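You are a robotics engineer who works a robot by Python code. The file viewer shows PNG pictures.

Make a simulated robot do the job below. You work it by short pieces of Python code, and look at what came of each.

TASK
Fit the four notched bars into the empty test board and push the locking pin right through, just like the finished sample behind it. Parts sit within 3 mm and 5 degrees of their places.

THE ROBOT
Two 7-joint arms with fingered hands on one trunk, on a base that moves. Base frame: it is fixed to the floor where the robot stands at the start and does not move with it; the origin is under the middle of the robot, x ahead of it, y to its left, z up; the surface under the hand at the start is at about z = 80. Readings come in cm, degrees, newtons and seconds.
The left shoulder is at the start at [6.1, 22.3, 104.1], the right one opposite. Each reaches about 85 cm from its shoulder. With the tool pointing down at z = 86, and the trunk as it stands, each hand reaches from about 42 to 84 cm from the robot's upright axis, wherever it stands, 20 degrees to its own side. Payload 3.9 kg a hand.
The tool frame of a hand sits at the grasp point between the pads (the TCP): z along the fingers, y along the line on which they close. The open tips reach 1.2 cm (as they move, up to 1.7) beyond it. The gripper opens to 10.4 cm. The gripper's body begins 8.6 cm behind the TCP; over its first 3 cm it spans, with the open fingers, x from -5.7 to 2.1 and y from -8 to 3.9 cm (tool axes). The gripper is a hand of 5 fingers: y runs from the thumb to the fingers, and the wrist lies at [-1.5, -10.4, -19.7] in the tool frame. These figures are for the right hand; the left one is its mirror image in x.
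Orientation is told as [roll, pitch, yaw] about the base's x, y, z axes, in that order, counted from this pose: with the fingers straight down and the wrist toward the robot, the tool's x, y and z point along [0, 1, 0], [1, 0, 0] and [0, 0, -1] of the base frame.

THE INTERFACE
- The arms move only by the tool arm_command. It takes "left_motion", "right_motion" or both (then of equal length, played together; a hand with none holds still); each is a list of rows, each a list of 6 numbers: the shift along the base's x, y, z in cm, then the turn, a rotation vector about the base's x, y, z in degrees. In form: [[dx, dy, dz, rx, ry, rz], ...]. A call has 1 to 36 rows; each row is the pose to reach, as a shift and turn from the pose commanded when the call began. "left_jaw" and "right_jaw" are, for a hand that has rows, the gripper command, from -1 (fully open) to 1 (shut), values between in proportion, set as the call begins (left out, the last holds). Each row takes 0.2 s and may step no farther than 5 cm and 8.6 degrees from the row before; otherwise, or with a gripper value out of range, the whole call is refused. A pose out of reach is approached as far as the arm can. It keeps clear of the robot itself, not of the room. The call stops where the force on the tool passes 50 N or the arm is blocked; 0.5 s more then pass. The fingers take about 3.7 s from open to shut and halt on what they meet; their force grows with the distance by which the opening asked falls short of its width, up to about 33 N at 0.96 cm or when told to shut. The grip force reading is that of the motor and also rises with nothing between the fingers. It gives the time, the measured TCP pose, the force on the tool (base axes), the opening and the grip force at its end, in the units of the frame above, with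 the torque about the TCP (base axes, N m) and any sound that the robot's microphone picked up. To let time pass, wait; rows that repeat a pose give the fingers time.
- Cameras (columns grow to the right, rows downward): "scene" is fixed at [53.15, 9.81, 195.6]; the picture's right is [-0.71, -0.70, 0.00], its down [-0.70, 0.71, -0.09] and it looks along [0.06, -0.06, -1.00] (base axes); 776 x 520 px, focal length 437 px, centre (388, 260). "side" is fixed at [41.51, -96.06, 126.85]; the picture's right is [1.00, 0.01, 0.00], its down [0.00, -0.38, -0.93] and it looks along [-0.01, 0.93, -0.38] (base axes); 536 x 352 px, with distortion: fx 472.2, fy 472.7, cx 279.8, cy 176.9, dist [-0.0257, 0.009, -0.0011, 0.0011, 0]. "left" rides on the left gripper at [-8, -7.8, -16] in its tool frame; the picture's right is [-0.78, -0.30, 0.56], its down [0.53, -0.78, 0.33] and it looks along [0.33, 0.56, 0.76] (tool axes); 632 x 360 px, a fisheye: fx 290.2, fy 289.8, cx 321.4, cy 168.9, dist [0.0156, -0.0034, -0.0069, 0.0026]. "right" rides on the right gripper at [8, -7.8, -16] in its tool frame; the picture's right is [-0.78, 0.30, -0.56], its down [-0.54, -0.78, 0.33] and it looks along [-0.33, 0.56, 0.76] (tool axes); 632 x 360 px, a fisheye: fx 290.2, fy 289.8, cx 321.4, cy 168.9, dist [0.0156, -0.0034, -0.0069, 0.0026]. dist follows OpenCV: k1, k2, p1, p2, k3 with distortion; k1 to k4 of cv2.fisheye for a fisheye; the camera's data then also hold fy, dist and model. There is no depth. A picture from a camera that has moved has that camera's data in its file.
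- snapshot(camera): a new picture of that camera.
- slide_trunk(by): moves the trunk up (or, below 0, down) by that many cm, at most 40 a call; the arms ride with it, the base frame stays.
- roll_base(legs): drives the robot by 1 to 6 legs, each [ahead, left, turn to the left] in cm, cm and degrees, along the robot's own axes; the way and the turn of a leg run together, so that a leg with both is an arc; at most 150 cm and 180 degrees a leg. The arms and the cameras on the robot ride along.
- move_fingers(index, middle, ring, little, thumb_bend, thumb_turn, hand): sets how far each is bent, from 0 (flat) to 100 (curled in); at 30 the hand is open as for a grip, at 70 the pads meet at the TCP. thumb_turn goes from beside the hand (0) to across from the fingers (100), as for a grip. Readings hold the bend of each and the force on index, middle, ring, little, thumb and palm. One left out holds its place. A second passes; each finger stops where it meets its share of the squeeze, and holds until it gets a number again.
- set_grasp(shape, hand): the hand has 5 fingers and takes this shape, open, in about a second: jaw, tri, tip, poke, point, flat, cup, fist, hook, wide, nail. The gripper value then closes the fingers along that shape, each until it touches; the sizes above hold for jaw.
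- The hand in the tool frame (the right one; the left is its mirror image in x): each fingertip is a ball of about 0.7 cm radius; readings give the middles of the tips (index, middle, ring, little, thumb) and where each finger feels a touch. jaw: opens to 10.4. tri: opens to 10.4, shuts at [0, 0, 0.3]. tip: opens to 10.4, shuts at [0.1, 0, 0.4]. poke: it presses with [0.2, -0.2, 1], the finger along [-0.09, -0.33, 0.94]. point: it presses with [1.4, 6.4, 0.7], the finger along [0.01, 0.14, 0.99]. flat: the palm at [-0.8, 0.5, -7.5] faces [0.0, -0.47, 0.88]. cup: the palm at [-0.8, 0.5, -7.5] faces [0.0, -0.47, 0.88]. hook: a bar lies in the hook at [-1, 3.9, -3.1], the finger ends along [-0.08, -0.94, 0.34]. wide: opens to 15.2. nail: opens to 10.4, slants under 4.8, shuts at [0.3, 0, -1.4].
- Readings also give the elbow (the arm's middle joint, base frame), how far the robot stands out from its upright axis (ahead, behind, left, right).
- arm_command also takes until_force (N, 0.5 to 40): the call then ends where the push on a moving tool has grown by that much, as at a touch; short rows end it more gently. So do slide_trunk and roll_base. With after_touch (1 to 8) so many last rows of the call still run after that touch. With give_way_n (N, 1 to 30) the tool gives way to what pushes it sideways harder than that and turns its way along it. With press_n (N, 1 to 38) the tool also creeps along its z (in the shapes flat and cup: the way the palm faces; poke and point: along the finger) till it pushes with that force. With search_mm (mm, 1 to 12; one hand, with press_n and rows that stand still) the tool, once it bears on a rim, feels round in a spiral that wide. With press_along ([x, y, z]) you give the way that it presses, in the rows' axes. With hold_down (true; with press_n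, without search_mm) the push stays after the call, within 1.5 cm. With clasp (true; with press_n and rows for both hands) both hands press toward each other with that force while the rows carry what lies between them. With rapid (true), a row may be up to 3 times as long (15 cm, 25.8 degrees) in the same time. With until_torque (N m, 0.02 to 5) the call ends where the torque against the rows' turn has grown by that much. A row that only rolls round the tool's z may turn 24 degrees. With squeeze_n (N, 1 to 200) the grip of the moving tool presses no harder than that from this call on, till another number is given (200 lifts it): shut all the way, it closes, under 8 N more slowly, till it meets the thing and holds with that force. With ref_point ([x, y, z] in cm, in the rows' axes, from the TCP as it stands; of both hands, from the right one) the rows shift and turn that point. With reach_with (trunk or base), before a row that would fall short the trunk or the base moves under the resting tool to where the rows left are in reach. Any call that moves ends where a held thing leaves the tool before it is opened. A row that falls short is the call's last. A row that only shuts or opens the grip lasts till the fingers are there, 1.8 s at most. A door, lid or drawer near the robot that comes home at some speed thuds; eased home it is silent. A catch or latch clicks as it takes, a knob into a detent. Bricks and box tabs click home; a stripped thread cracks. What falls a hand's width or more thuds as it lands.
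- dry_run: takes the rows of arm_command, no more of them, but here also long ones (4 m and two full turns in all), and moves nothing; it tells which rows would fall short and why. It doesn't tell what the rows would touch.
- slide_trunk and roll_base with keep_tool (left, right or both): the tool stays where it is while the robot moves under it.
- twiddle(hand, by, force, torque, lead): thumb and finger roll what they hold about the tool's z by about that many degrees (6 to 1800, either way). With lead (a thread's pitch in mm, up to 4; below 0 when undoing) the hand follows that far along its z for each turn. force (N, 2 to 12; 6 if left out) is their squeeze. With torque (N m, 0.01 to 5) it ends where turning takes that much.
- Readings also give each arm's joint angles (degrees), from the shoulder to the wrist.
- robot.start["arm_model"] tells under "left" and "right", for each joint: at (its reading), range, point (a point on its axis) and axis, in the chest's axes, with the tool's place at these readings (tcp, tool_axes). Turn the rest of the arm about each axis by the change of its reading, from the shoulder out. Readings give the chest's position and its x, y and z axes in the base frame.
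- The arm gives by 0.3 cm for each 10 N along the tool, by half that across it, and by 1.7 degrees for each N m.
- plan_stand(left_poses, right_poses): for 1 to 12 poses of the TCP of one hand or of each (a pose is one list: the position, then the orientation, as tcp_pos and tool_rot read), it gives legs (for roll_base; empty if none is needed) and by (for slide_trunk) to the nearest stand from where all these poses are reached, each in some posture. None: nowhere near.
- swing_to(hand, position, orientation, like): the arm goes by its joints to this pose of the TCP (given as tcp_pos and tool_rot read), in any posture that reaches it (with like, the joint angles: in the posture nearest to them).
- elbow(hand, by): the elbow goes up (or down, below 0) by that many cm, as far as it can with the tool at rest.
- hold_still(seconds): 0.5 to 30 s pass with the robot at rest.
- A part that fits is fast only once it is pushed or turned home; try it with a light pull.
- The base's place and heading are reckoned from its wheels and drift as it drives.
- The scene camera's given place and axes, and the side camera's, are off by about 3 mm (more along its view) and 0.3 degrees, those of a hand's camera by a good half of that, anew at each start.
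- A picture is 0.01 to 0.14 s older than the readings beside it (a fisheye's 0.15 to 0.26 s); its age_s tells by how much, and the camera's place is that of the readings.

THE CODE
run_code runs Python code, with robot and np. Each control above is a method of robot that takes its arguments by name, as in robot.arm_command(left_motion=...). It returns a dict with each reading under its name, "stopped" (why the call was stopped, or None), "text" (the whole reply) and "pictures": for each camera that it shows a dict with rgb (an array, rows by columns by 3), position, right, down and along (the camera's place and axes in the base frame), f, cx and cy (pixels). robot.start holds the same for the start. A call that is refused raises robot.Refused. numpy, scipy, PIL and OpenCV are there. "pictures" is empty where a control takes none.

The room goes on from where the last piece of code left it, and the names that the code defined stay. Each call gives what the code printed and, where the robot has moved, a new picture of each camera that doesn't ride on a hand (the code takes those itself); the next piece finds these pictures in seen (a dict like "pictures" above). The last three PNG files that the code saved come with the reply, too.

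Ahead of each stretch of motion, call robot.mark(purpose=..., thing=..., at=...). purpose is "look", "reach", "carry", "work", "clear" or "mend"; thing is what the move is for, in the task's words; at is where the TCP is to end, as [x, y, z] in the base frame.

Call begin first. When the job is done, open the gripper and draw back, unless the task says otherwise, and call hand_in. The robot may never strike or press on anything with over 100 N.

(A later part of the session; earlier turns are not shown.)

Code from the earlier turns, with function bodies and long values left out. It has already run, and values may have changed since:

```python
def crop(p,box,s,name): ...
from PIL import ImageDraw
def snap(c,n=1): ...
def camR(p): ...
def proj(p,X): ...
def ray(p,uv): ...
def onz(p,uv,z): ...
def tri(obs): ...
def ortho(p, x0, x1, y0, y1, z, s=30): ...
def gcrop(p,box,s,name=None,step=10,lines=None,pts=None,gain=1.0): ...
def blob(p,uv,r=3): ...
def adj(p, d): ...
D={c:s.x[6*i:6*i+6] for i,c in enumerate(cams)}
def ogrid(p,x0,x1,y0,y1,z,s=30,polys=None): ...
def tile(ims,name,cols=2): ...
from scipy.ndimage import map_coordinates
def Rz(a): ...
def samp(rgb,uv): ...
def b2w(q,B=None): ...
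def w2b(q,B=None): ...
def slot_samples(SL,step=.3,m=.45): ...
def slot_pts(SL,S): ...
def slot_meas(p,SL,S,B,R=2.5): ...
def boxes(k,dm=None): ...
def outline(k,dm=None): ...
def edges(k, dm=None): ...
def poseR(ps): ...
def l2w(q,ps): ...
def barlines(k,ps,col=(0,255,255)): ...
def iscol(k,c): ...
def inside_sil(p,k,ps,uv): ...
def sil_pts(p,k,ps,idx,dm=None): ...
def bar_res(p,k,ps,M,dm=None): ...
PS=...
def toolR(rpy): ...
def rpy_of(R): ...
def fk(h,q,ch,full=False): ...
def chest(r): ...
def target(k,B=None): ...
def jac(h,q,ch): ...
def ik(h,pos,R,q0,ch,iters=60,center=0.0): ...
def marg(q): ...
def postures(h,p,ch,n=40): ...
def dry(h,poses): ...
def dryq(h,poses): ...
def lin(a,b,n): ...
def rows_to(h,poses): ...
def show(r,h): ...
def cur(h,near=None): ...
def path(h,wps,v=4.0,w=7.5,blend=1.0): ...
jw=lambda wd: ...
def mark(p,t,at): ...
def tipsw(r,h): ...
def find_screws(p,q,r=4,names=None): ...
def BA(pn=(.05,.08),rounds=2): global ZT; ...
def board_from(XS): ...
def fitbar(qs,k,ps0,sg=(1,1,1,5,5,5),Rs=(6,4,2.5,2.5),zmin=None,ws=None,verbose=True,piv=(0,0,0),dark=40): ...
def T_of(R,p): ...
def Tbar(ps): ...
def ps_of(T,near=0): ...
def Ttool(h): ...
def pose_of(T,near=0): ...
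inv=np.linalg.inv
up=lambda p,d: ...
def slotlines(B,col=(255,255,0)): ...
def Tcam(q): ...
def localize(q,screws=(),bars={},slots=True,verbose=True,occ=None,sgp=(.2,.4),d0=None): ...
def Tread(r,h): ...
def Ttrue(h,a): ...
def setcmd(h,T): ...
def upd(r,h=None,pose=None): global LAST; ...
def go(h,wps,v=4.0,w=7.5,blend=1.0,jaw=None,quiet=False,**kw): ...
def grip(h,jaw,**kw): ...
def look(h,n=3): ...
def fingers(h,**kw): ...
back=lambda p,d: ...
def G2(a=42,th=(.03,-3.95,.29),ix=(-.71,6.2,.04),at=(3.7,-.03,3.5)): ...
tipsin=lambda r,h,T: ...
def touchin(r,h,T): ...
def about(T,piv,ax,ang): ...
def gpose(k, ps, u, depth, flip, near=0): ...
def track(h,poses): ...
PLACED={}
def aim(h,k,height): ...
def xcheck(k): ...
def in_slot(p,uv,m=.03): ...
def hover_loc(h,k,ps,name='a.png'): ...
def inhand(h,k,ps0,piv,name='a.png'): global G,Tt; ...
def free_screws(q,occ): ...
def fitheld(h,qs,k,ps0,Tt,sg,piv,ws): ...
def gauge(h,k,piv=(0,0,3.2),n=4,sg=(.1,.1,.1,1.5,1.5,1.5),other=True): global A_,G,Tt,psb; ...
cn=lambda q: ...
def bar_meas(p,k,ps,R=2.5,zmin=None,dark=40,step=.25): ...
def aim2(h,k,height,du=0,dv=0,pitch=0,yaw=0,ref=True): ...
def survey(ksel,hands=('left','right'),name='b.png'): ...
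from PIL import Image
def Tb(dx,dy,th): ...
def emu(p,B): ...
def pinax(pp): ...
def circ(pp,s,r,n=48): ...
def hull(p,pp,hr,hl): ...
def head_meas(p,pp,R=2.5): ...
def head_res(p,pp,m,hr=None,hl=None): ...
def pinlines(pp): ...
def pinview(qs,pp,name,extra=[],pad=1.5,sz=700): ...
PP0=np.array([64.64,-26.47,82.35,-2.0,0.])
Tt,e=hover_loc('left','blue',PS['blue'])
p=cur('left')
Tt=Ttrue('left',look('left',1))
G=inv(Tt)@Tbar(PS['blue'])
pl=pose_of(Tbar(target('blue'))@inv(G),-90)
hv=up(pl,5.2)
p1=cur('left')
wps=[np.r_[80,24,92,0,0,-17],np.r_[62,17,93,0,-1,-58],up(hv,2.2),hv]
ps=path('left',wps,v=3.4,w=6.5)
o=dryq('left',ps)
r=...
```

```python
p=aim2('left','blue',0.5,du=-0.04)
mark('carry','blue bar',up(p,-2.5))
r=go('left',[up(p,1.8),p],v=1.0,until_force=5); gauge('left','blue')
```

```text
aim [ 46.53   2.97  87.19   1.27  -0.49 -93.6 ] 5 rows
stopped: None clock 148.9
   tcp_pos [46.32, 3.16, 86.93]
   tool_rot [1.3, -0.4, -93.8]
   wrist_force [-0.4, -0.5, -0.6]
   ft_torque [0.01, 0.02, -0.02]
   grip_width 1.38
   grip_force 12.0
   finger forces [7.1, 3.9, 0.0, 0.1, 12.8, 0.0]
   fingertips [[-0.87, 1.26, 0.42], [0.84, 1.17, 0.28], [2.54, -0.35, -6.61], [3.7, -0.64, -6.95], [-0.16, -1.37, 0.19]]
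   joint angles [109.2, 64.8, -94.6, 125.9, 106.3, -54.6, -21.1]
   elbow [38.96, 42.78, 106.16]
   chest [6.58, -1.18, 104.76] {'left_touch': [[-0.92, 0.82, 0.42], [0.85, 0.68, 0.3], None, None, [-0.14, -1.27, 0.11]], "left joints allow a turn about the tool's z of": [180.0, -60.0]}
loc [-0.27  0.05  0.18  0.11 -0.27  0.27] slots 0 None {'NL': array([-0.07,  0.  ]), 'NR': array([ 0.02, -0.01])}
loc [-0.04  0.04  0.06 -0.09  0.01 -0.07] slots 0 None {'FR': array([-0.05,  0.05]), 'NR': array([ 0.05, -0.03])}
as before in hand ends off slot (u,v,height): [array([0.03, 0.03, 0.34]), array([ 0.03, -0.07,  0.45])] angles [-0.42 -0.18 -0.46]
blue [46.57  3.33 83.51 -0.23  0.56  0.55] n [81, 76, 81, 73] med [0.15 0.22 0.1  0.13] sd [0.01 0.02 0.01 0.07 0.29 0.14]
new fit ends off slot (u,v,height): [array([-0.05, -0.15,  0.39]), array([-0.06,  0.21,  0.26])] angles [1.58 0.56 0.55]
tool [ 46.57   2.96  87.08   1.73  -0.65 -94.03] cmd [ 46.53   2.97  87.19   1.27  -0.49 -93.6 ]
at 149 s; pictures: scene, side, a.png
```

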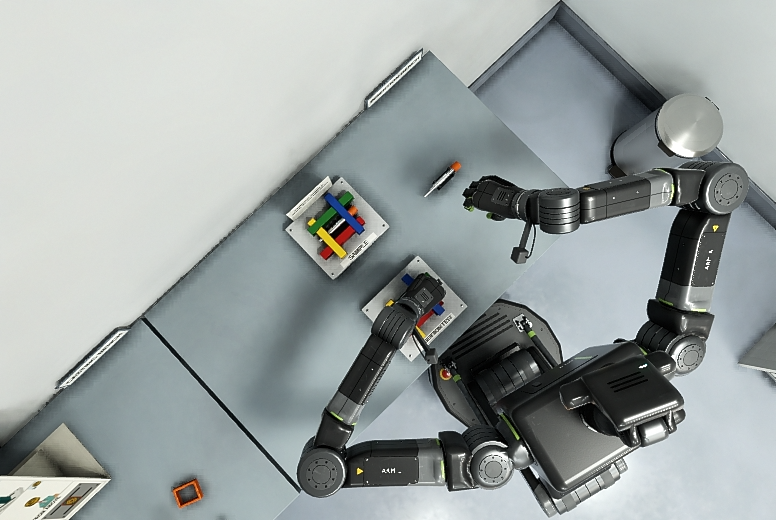

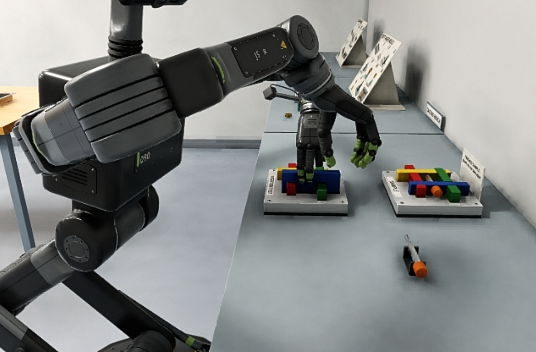

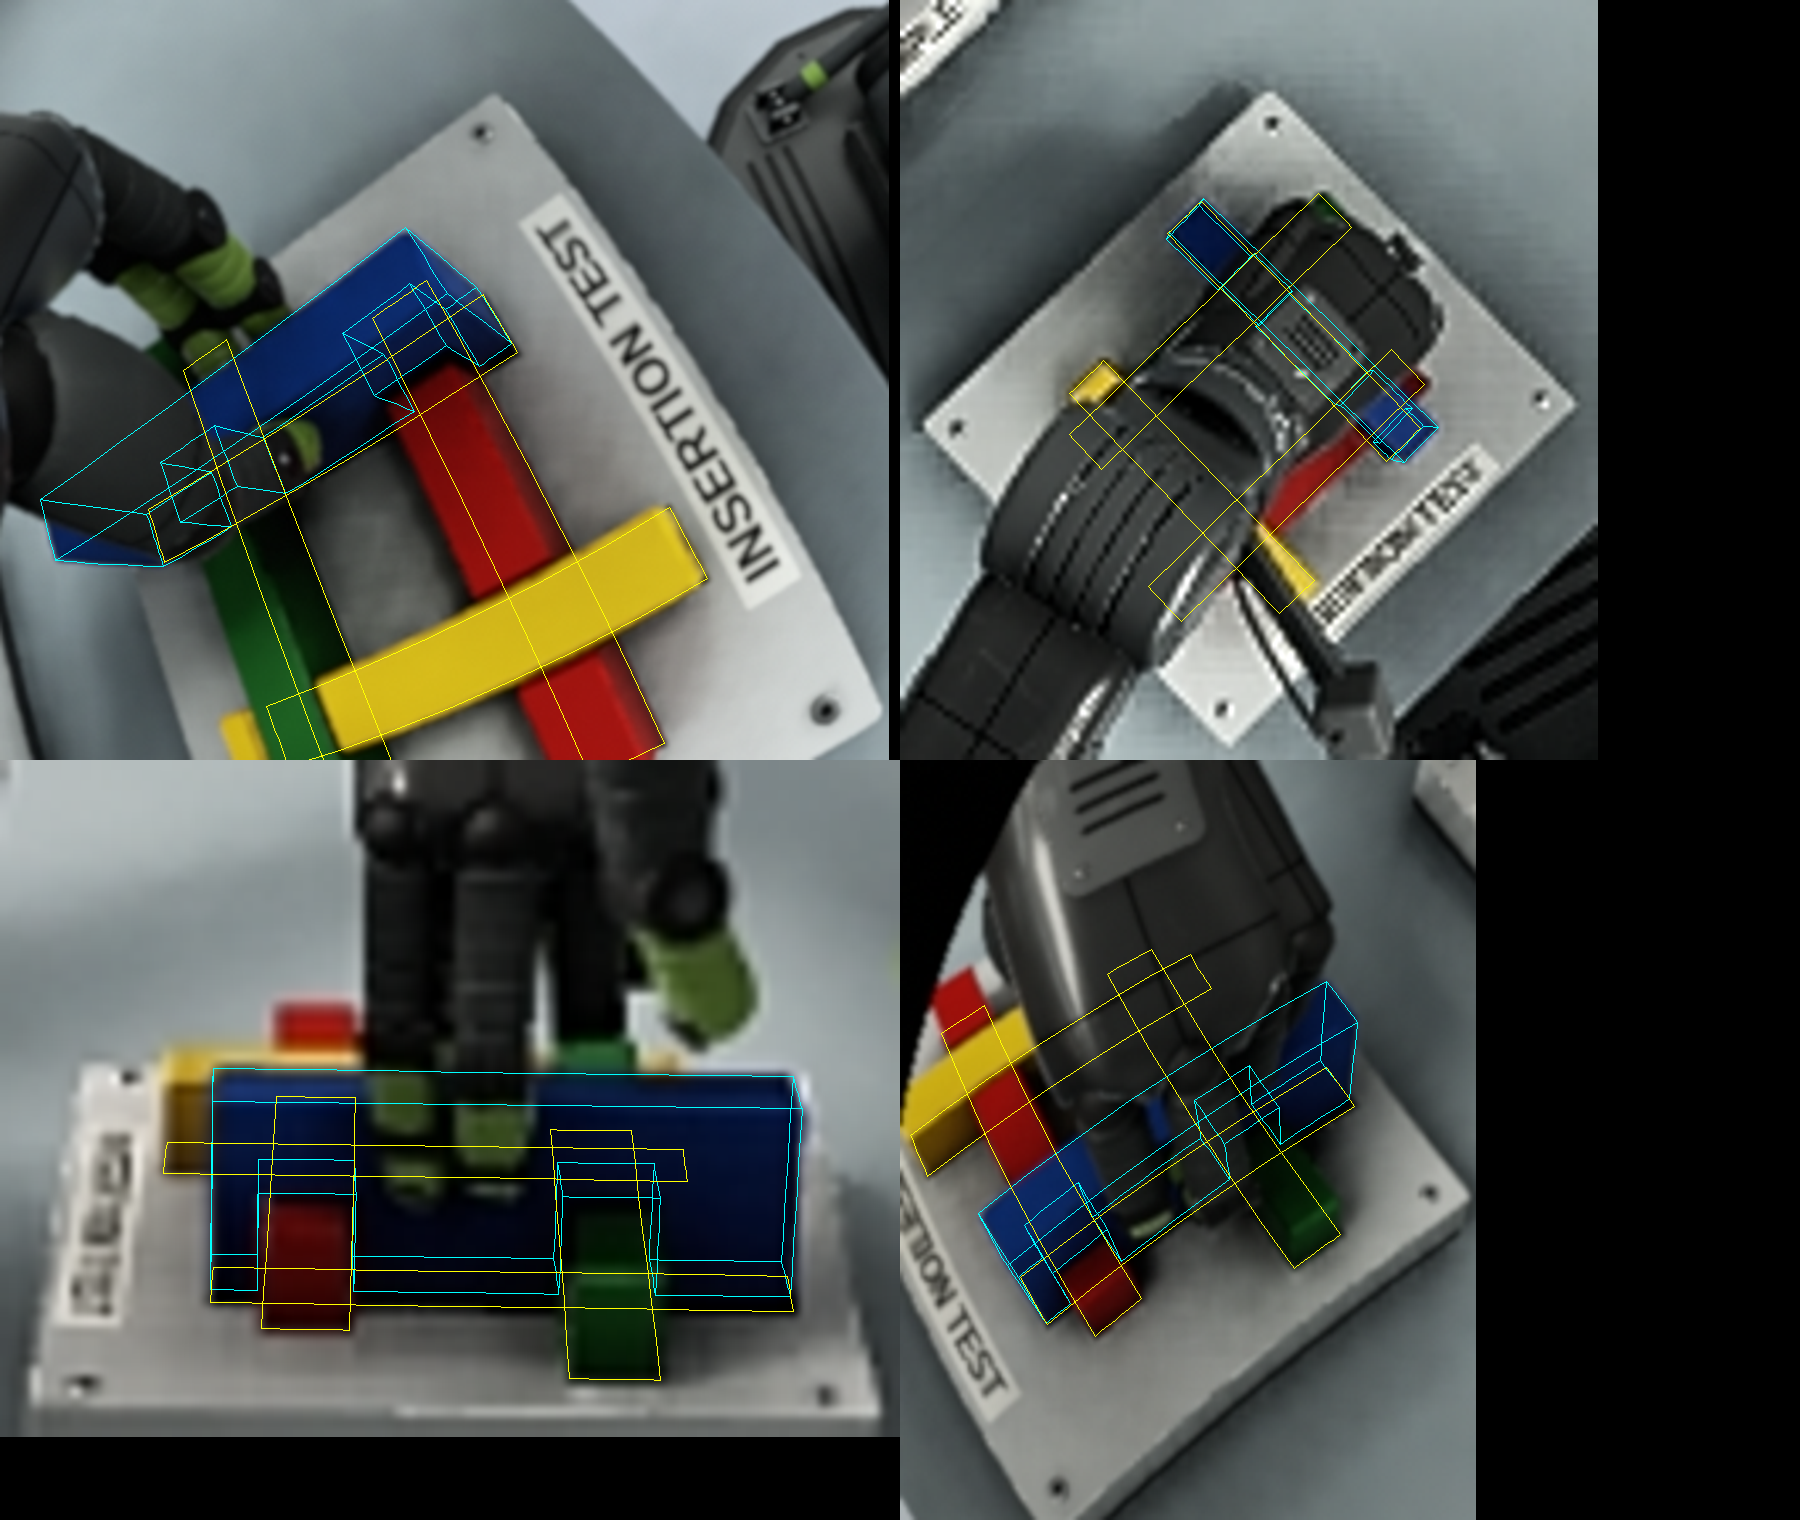

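```python
p=aim2('left','blue',0.25,du=-0.04); p2=aim2('left','blue',-1.85,du=-0.04,ref=False)
rows=[p]+[up(p,-d) for d in(0.15,0.35,0.6,0.9,1.3,1.7,2.1)]
mark('carry','blue bar',p2)
r=upd(robot.arm_command(left_motion=rows_to('left',rows),until_force=4),'left',rows[-1]); show(r,'left'); gauge('left','blue',sg=(.1,.1,.1,2,2,3))
```

```text
stopped: stopped in row 7 (left hand): the force on the tool changed by as much as was asked; the commanded pose now lies on the row's line, as far along as the tool got clock 150.9
   tcp_pos [46.35, 3.35, 86.09]
   tool_rot [2.0, -1.2, -95.3]
   wrist_force [1.0, -0.8, -0.2]
   ft_torque [-0.06, 0.03, 0.01]
   grip_width 1.51
   grip_force 12.0
   finger forces [7.2, 4.2, 0.0, 0.1, 12.7, 0.1]
   fingertips [[-0.72, 1.22, 0.37], [0.84, 1.17, 0.28], [2.54, -0.35, -6.61], [3.7, -0.64, -6.95], [0.04, -1.49, 0.21]]
   joint angles [108.8, 65.4, -96.5, 126.1, 106.3, -52.5, -24.2]
   elbow [39.07, 42.97, 105.92]
   chest [6.58, -1.14, 104.8] {'left_touch': [[-0.84, 0.84, 0.37], [0.99, 0.72, 0.34], None, None, [-0.11, -1.27, 0.03]], "left joints allow a turn about the tool's z of": [180.0, -50.0], 'stopped in row 7 (left hand)': "the force on the tool changed by as much as was asked; the commanded pose now lies on the row's line, as far along as the tool got"}
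loc [-0.37  0.02  0.17  0.18 -0.28  0.23] slots 0 None {'NL': array([-0.07,  0.01]), 'NR': array([ 0.01, -0.03])}
loc [-0.02  0.05  0.02 -0.1   0.   -0.09] slots 0 None {'FR': array([-0.02,  0.03]), 'NR': array([ 0.02, -0.01])}
as before in hand ends off slot (u,v,height): [array([-0.06,  0.01, -0.55]), array([-0.06,  0.03, -0.53])] angles [ 0.07 -0.13 -0.06]
blue [46.58  3.37 82.7  -2.02  0.06  1.08] n [58, 60, 63, 53] med [0.12 0.17 0.2  0.1 ] sd [0.01 0.03 0.01 0.09 0.55 0.16]
new fit ends off slot (u,v,height): [array([-0.04,  0.06, -0.37]), array([-0.04,  0.01, -0.62])] angles [-0.22  0.06  1.08]
tool [ 46.52   3.02  86.21   2.39  -1.3  -95.54] cmd [ 46.35   3.35  86.09   2.    -1.2  -95.3 ]
at 151 s; pictures: scene, side, a.png
```

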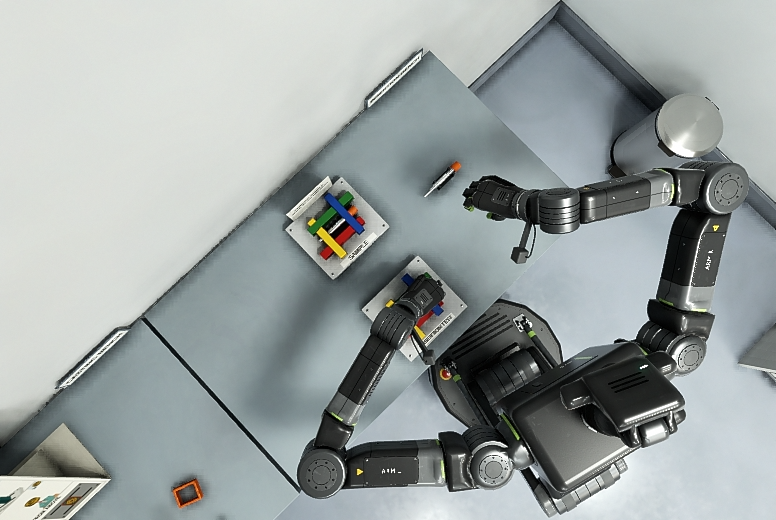

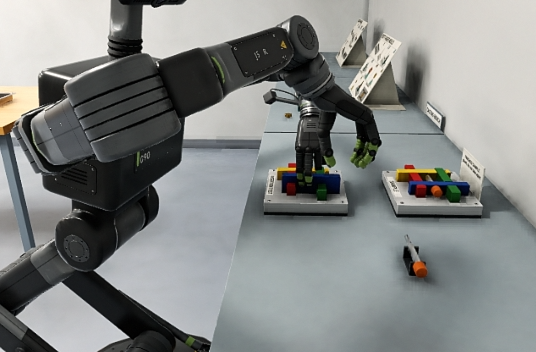

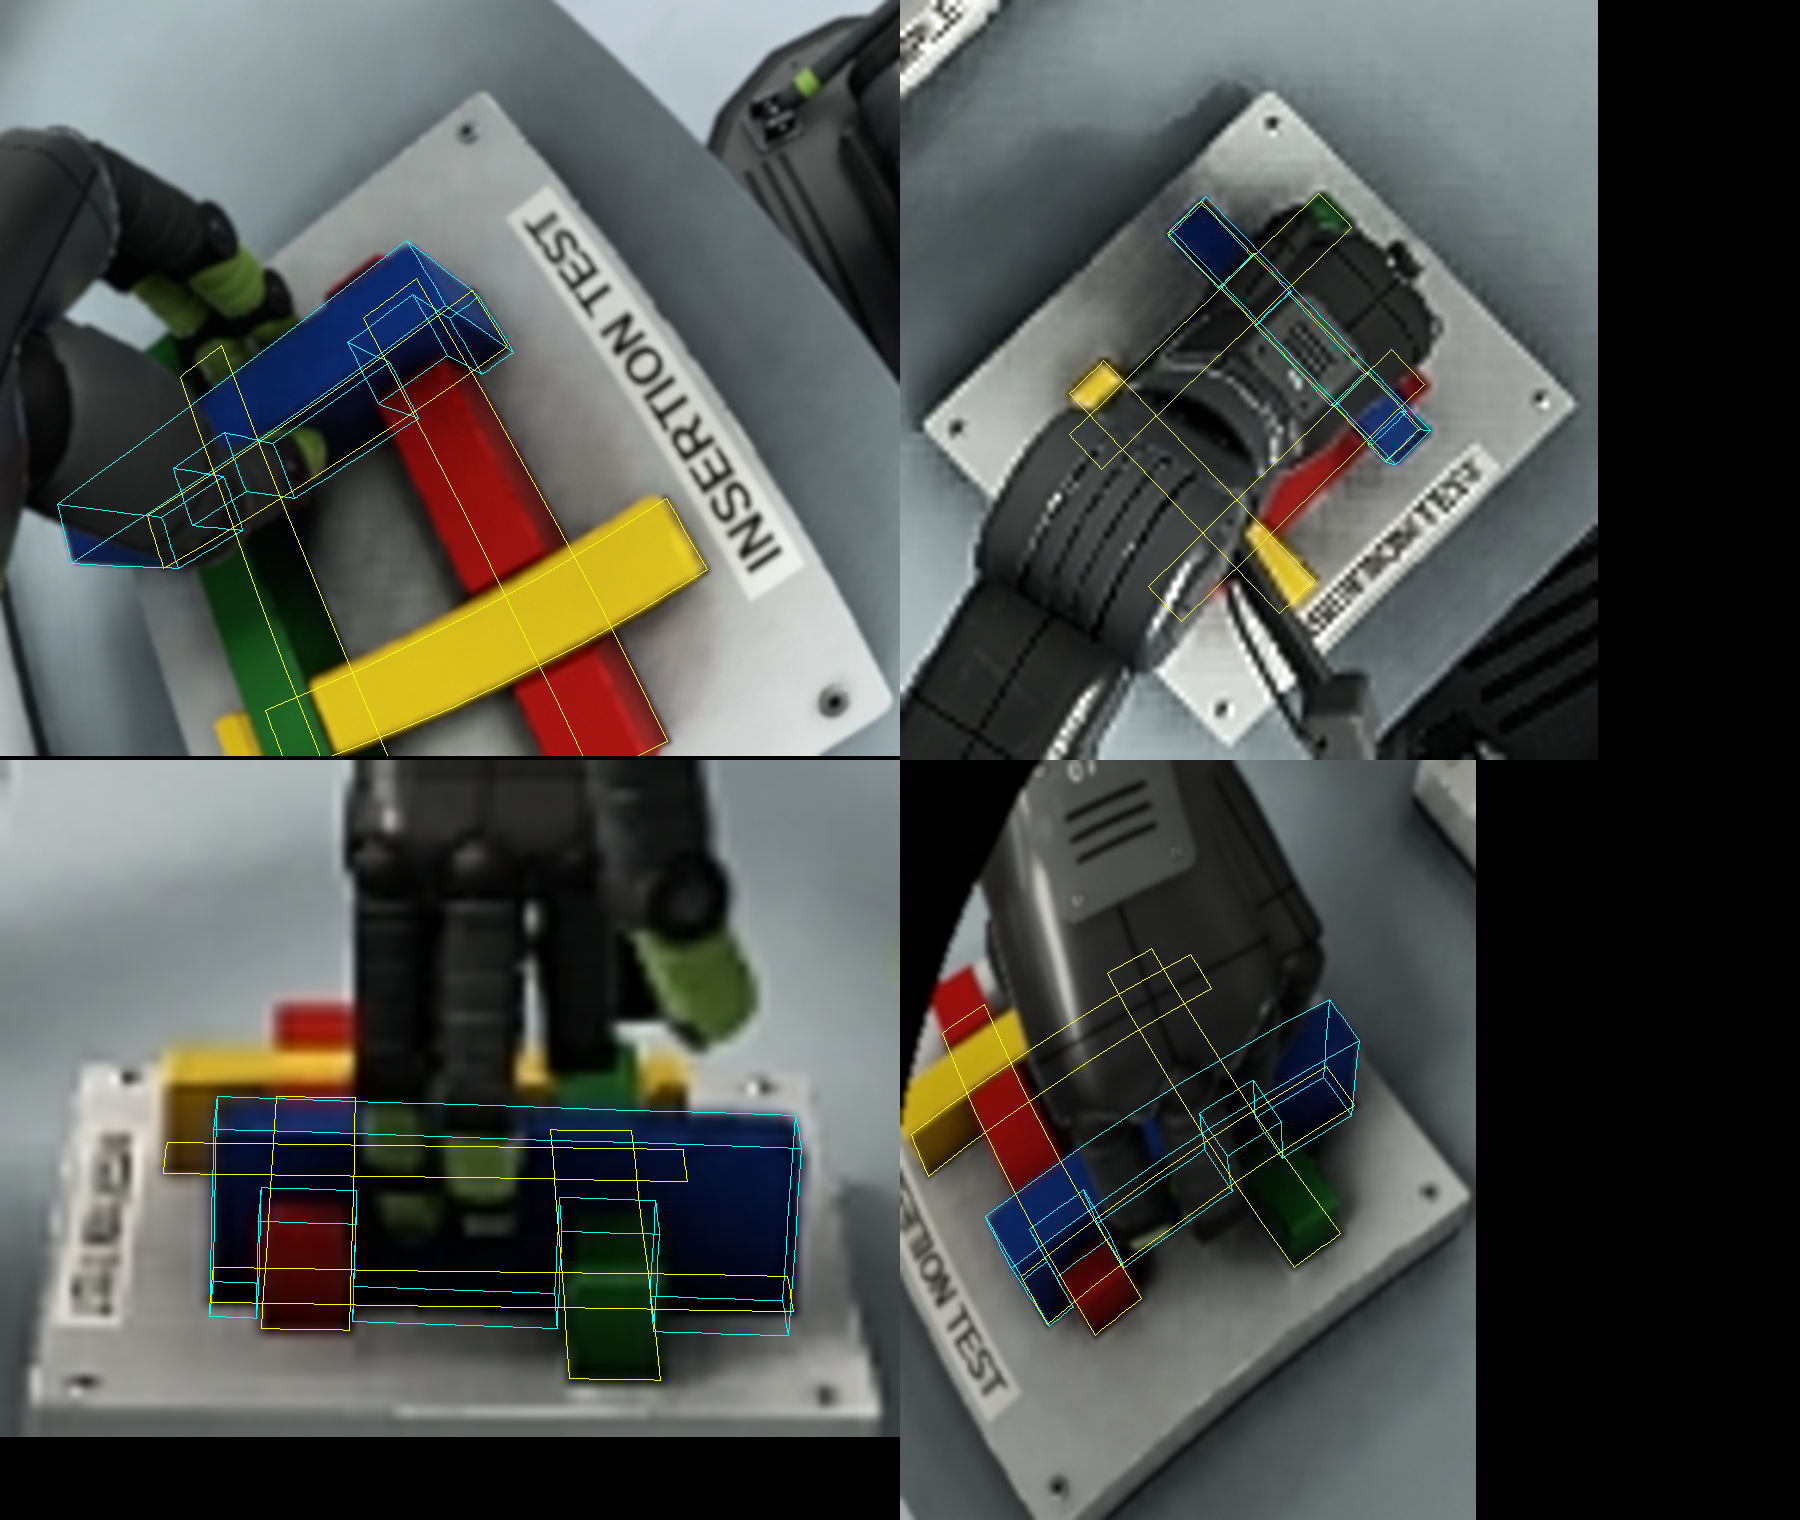

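```python
p=cur('left'); p[3]-=0.6; p[4]+=0.6
mark('work','blue bar',up(p,-1.6))
rows=[up(p,-d) for d in(0.25,0.6,0.95,1.25,1.5,1.7,1.9)]
r=upd(robot.arm_command(left_motion=rows_to('left',rows),until_force=9),'left',rows[-1]); show(r,'left'); gauge('left','blue',sg=(.1,.1,.1,2,2,3))
```

```text
stopped: None clock 152.4
   tcp_pos [46.42, 3.3, 84.45]
   tool_rot [1.2, -0.7, -95.4]
   wrist_force [0.7, 0.0, 3.2]
   ft_torque [0.0, -0.01, 0.0]
   grip_width 1.51
   grip_force 12.1
   finger forces [7.2, 4.5, 0.0, 0.0, 14.0, 0.0]
   fingertips [[-0.77, 1.26, 0.43], [0.84, 1.17, 0.28], [2.54, -0.35, -6.61], [3.7, -0.64, -6.95], [0.0, -1.39, 0.21]]
   joint angles [106.7, 64.9, -97.4, 125.7, 104.6, -51.4, -24.3]
   elbow [38.9, 42.47, 105.72]
   chest [6.57, -1.15, 104.81] {'left_touch': [[-0.96, 0.77, 0.42], [1.08, 0.71, 0.33], None, None, [0.01, -1.22, 0.12]], "left joints allow a turn about the tool's z of": [180.0, -60.0]}
loc [-0.32  0.07  0.06  0.05 -0.2   0.19] slots 0 None {'NL': array([-0.04,  0.02]), 'NR': array([-0.  , -0.02])}
loc [-0.01  0.05  0.04 -0.11  0.03 -0.06] slots 0 None {'FR': array([-0.02,  0.04]), 'NR': array([ 0.03, -0.02])}
as before in hand ends off slot (u,v,height): [array([-0.1 ,  0.09, -1.83]), array([-0.11,  0.06, -2.26])] angles [-0.12  0.49  1.87]
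blue [46.57  3.37 81.23 -2.01  0.21  1.17] n [47, 47, 50, 41] med [0.17 0.16 0.2  0.25] sd [0.01 0.06 0.01 0.11 0.99 0.19]
new fit ends off slot (u,v,height): [array([-0.06,  0.07, -1.83]), array([-0.06,  0.02, -2.1 ])] angles [-0.21  0.21  1.17]
tool [ 46.51   3.03  84.68   1.57  -0.92 -95.44] cmd [ 46.35   3.35  84.19   1.4   -0.6  -95.3 ]
at 152 s; pictures: scene, side, a.png
```

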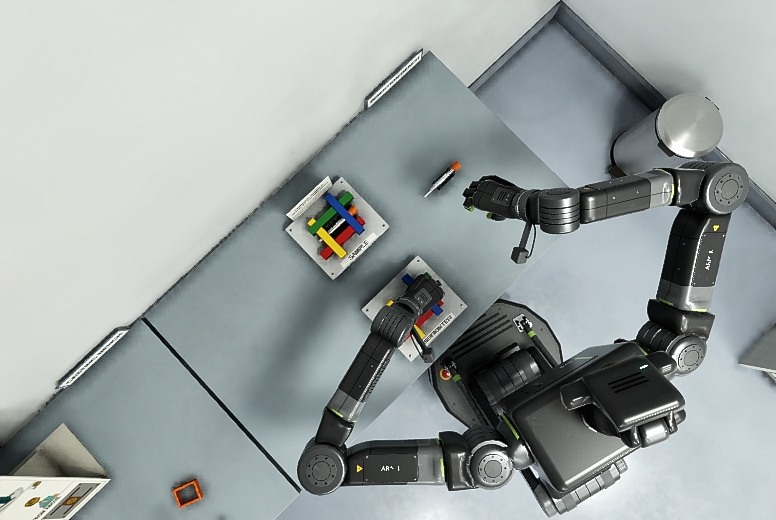

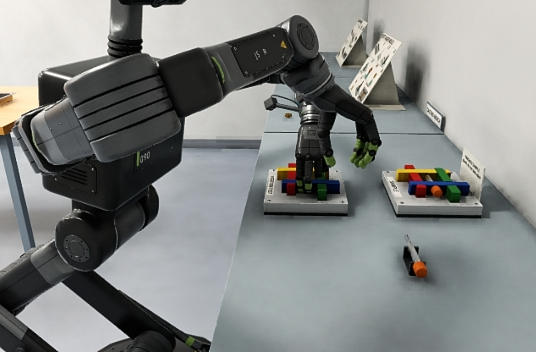

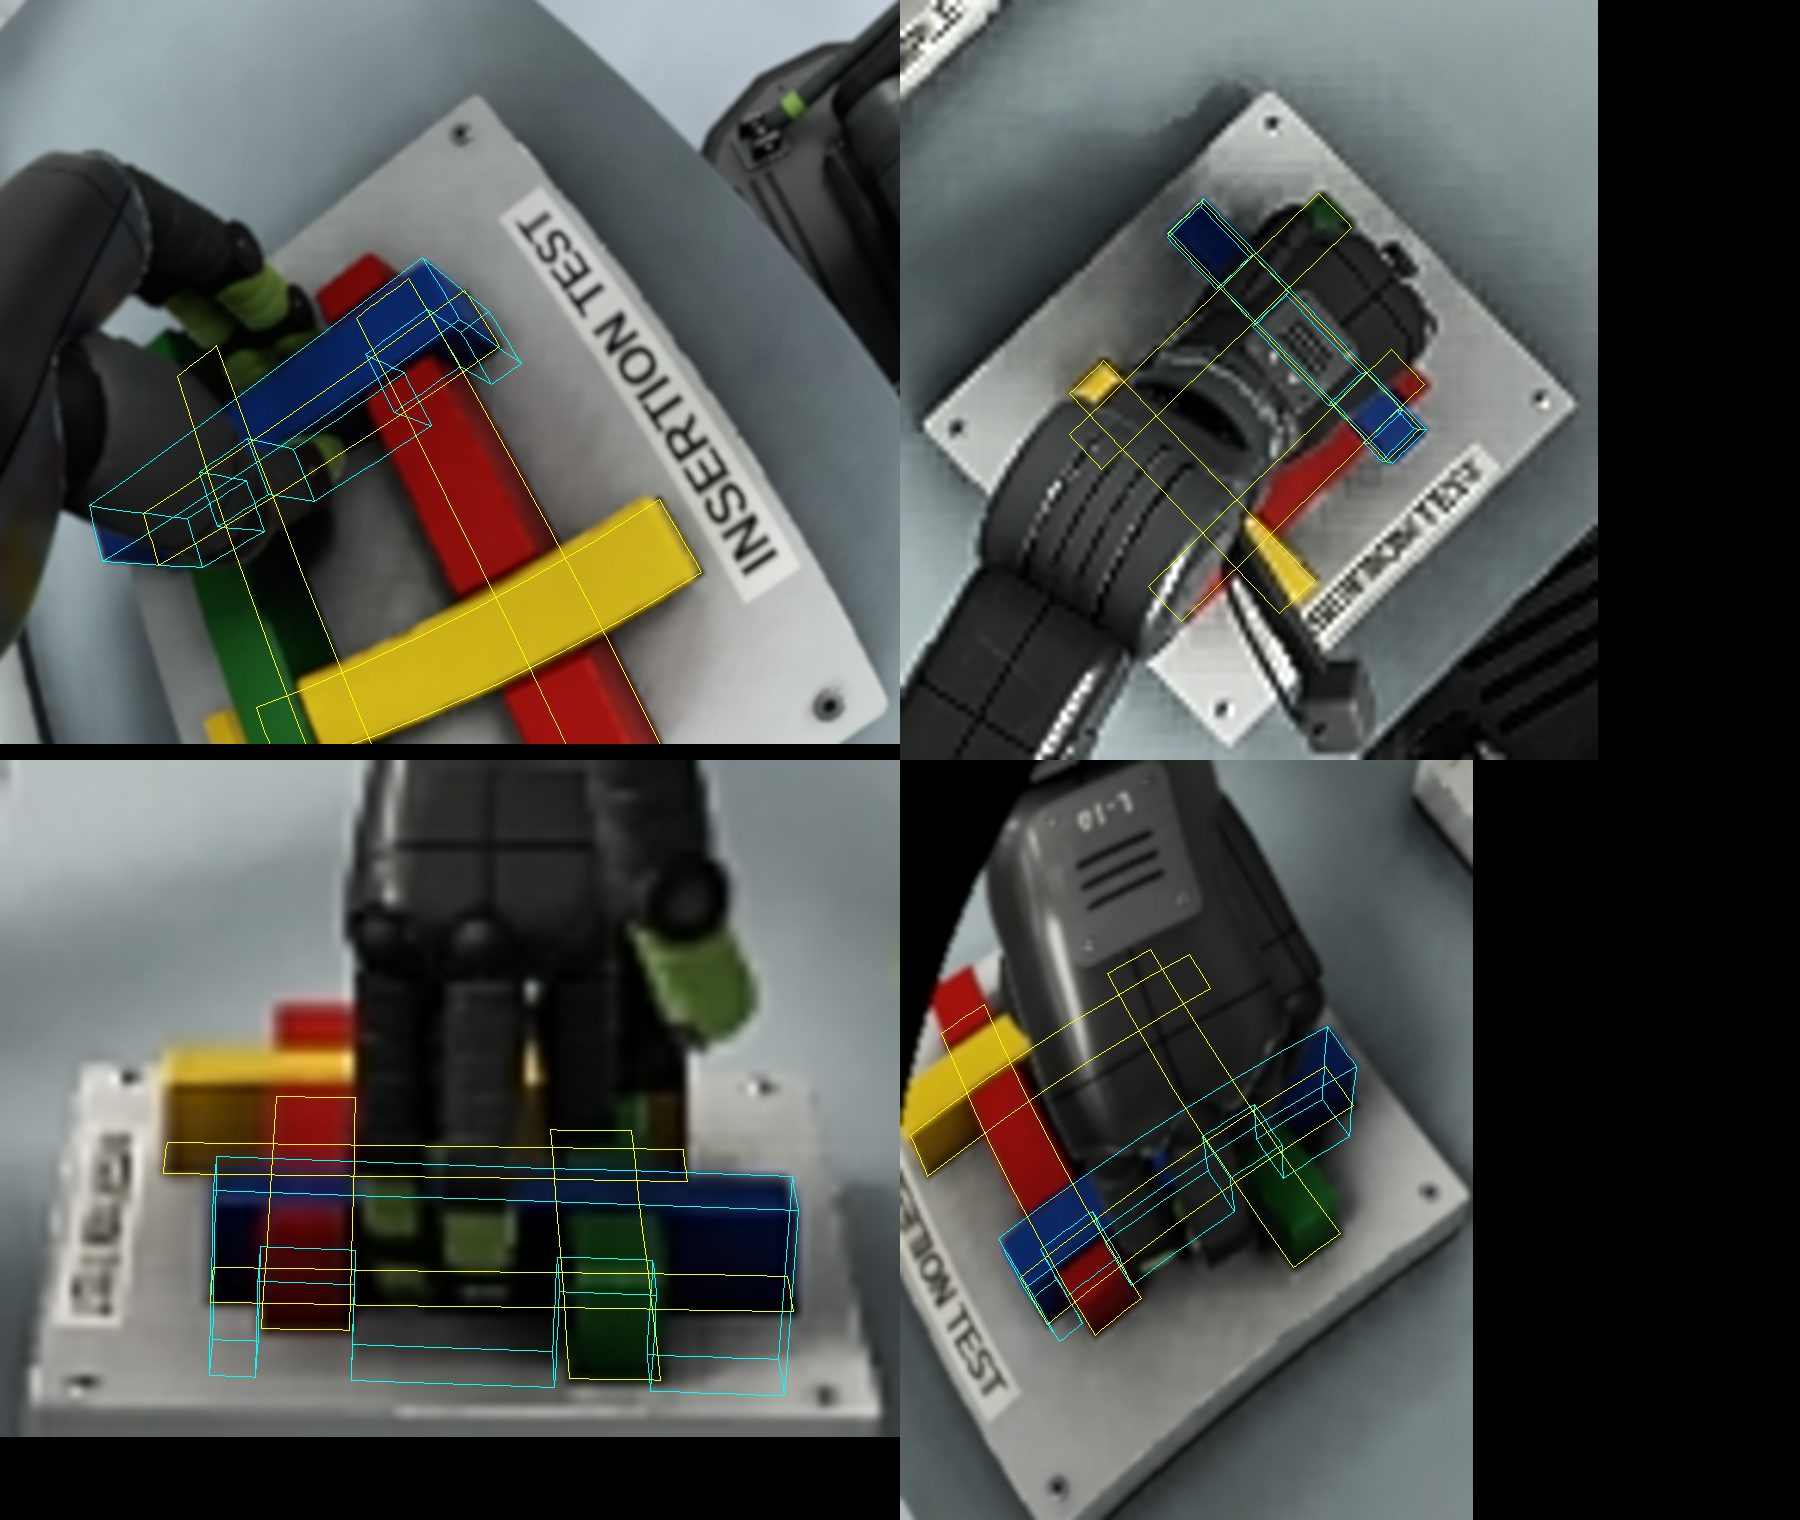

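```python
park=np.r_[53,22,95,0,0,-72]
mark('clear','blue bar',park)
p=cur('left')
r=upd(robot.arm_command(left_motion=rows_to('left',[p,p,p,p]),left_jaw=float(jw(3.0))),'left',p); print(r['left_grip_width'],r['left_finger forces'],r['left_wrist_force'])
if max(r['left_finger forces'])<1.0:
    r=go('left',[up(p,4.5),np.r_[48,8,92,0,0,-90],park],v=3.0,blend=.7)
    PLACED['blue']=target('blue')
    out=survey(['blue','red','green','yellow'])
```

```text
3.15 [0.0, 0.0, 0.0, 0.0, 0.0, 0.1] [0.0, 0.5, -0.9]
aim [ 53.  22.  95.   0.   0. -72.] 11 rows
stopped: None clock 157.4
   tcp_pos [52.92, 22.03, 94.89]
   tool_rot [-0.3, 0.0, -72.2]
   wrist_force [-0.3, 0.3, 1.0]
   ft_torque [0.03, -0.03, 0.02]
   grip_width 3.15
   grip_force 0.0
   finger forces [0.0, 0.1, 0.0, 0.1, 0.0, 0.1]
   fingertips [[-0.84, 2.19, 0.35], [0.93, 2.25, 0.39], [2.47, -0.67, -5.46], [3.61, -0.86, -6.22], [0.01, -2.29, 0.18]]
   joint angles [113.7, 87.6, -83.7, 111.7, 116.7, -76.0, -30.1]
   elbow [28.35, 49.96, 105.15]
   chest [6.5, -1.03, 104.84] {"left joints allow a turn about the tool's z of": [150.0, -190.0]}
loc [-0.13 -0.06 -0.09  0.36 -0.26  0.15] slots 0 None {'FR': array([ 0.04, -0.01]), 'FL': array([-0.13, -0.18]), 'NL': array([0.19, 0.16]), 'NR': array([-0.15, -0.01])}
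loc [-0.03  0.07  0.06 -0.05 -0.01 -0.03] slots 0 None {'FR': array([-0.1,  0.1]), 'FL': array([ 0.  , -0.07]), 'NR': array([ 0.1 , -0.02])}
blue [46.6   3.45 81.15 -1.85  1.6   0.16] n [59, 69, 70, 75] rms [0.19 0.24 0.42 0.33] sd [0.01 0.07 0.01 0.13 1.02 0.17]
   ends [array([-0.03,  0.13, -2.01]), array([-0.03,  0.12, -2.05])]
red [43.32  7.25 81.05 88.23  0.49 -0.53] n [58, 58, 58, 68] rms [0.23 0.14 0.16 0.2 ] sd [0.04 0.03 0.03 0.07 0.5  0.32]
   ends [array([ 0.05,  0.04, -2.19]), array([ 0.04,  0.04, -2.06])]
green [ 50.14   7.    81.08 -91.69   0.02   0.12] n [71, 54, 64, 60] rms [0.45 0.2  0.23 0.25] sd [0.04 0.02 0.02 0.08 0.62 0.24]
   ends [array([-0.01,  0.  , -2.09]), array([-0.01,  0.03, -2.12])]
yellow [ 46.82  10.96  81.12 178.14  -1.05  -0.49] n [86, 60, 62, 40] rms [0.33 0.19 0.23 0.24] sd [0.02 0.06 0.01 0.15 0.95 0.22]
   ends [array([ 0.05, -0.08, -2.11]), array([ 0.05, -0.09, -2.  ])]
at 157 s; pictures: scene, side, b.png
```

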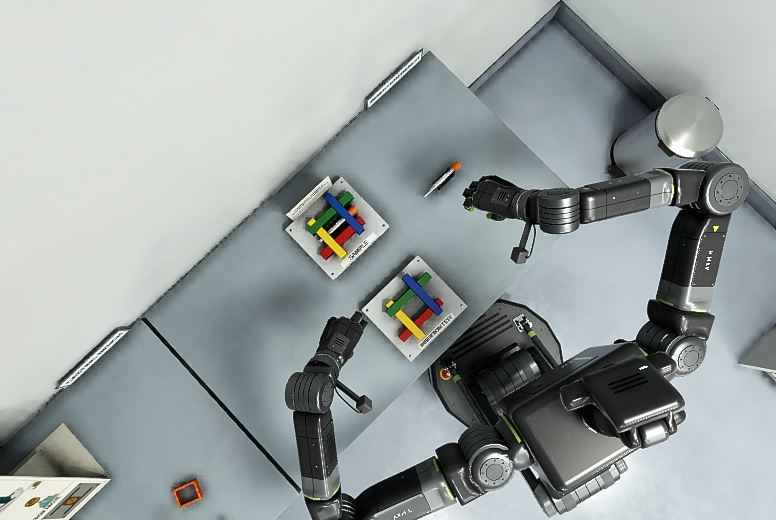

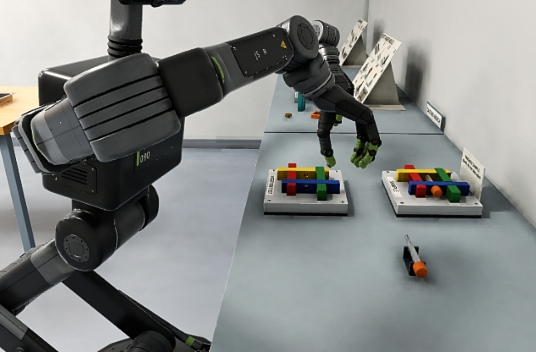

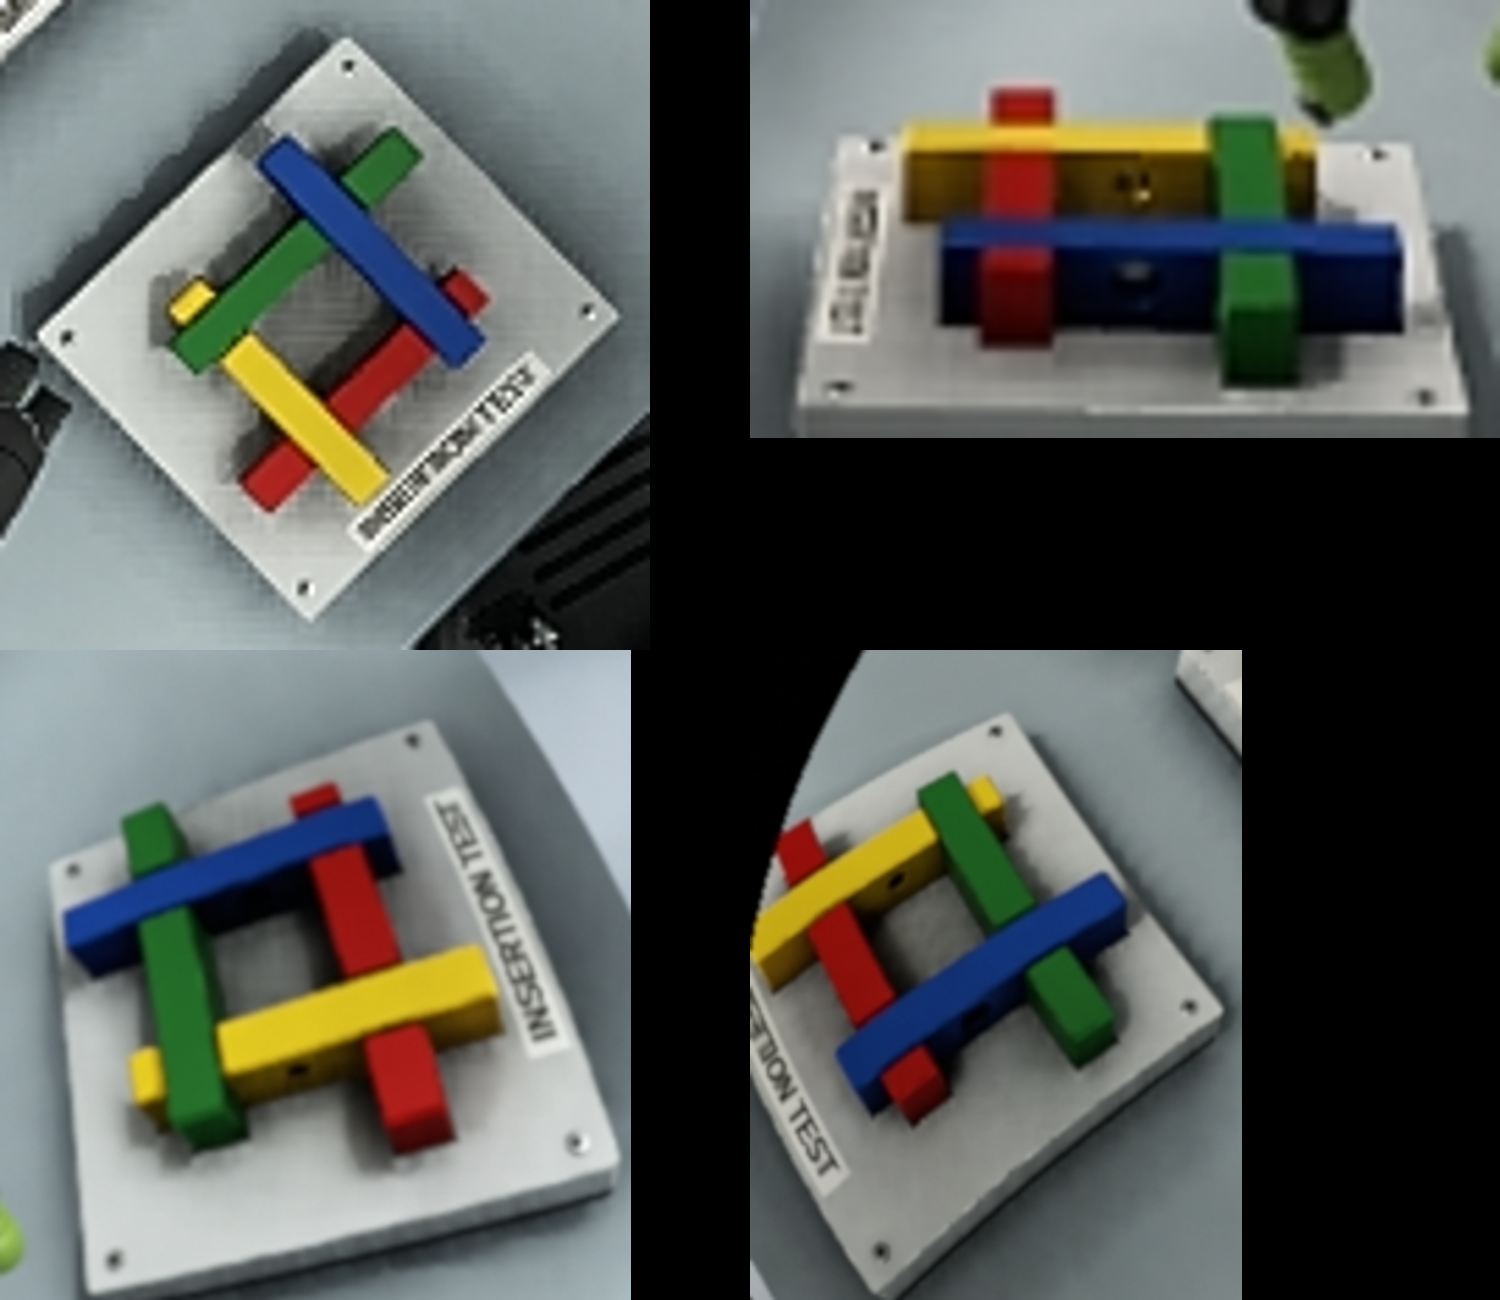

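```python
occ=dict(PLACED)
qr=look('right',16); qr=localize(qr,free_screws(qr,occ),{},occ=occ)
ql=look('left',16); ql=localize(ql,free_screws(ql,occ),{},occ=occ)
sd=adj(snap('side',16),D['side']); sc=adj(snap('scene',10),D['scene'])
PRE2=dict(right=qr,left=ql,scene=sc,side=sd)
def face(p,y,gain=2.0):
    xs=np.linspace(-2.5,2.5,500)+.135; zs=np.linspace(3,-0.5,350); X,Z=np.meshgrid(xs,zs)
    uv=proj(p,b2w(np.c_[X.ravel(),np.full(X.size,y),Z.ravel()]))
    im=np.stack([map_coordinates(p['rgb'][...,c].astype(float),[uv[:,1],uv[:,0]],order=3) for c in range(3)],-1).reshape(350,500,3)
    im=Image.fromarray((255*np.clip(im/255,0,1)**(1/gain)).astype(np.uint8)); d=ImageDraw.Draw(im)
    for rr in(.3,.5): d.ellipse([250-rr*100,170-rr*100,250+rr*100,170+rr*100],outline=(0,255,255))
    d.line([(0,300),(500,300)],fill=(255,0,255)); d.line([(0,50),(500,50)],fill=(255,0,255)); return im
tile([face(qr,-4.725),face(sd,-4.725),face(qr,2.825,1.5),face(sd,2.825,1.5),face(ql,-2.825),face(ql,4.725,1.5)],'a.png')
def top(p,z):
    xs=np.linspace(3.5,-3.5,420); ys=np.linspace(8,-3,660); Y,X=np.meshgrid(ys,xs); a,e1,e2=pinax(PP0)
    P=PP0[:3]+X.reshape(-1,1)*e1+Y.reshape(-1,1)*a; P[:,2]=z; uv=proj(p,P)
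    im=np.stack([map_coordinates(p['rgb'][...,c].astype(float),[uv[:,1],uv[:,0]],order=3) for c in range(3)],-1).reshape(420,660,3)
    im=Image.fromarray((255*np.clip(im/255,0,1)**(1/1.6)).astype(np.uint8)); d=ImageDraw.Draw(im)
    for i in range(12):
        for j in range(7): d.ellipse([i*60-1,30+j*60-1,i*60+1,30+j*60+1],fill=(255,0,255))
    return im
tile([top(sc,82.35),top(qr,82.35),top(sd,82.35)],'b.png')
```

```text
loc [-0.03  0.07  0.06 -0.05 -0.01 -0.03] slots 0 None {'FR': array([-0.1,  0.1]), 'FL': array([ 0.  , -0.07]), 'NR': array([ 0.1 , -0.02])}
loc [-0.13 -0.06 -0.09  0.36 -0.26  0.15] slots 0 None {'FR': array([ 0.04, -0.01]), 'FL': array([-0.14, -0.18]), 'NL': array([0.19, 0.16]), 'NR': array([-0.14, -0.02])}
at 157 s; pictures: a.png, b.png
```

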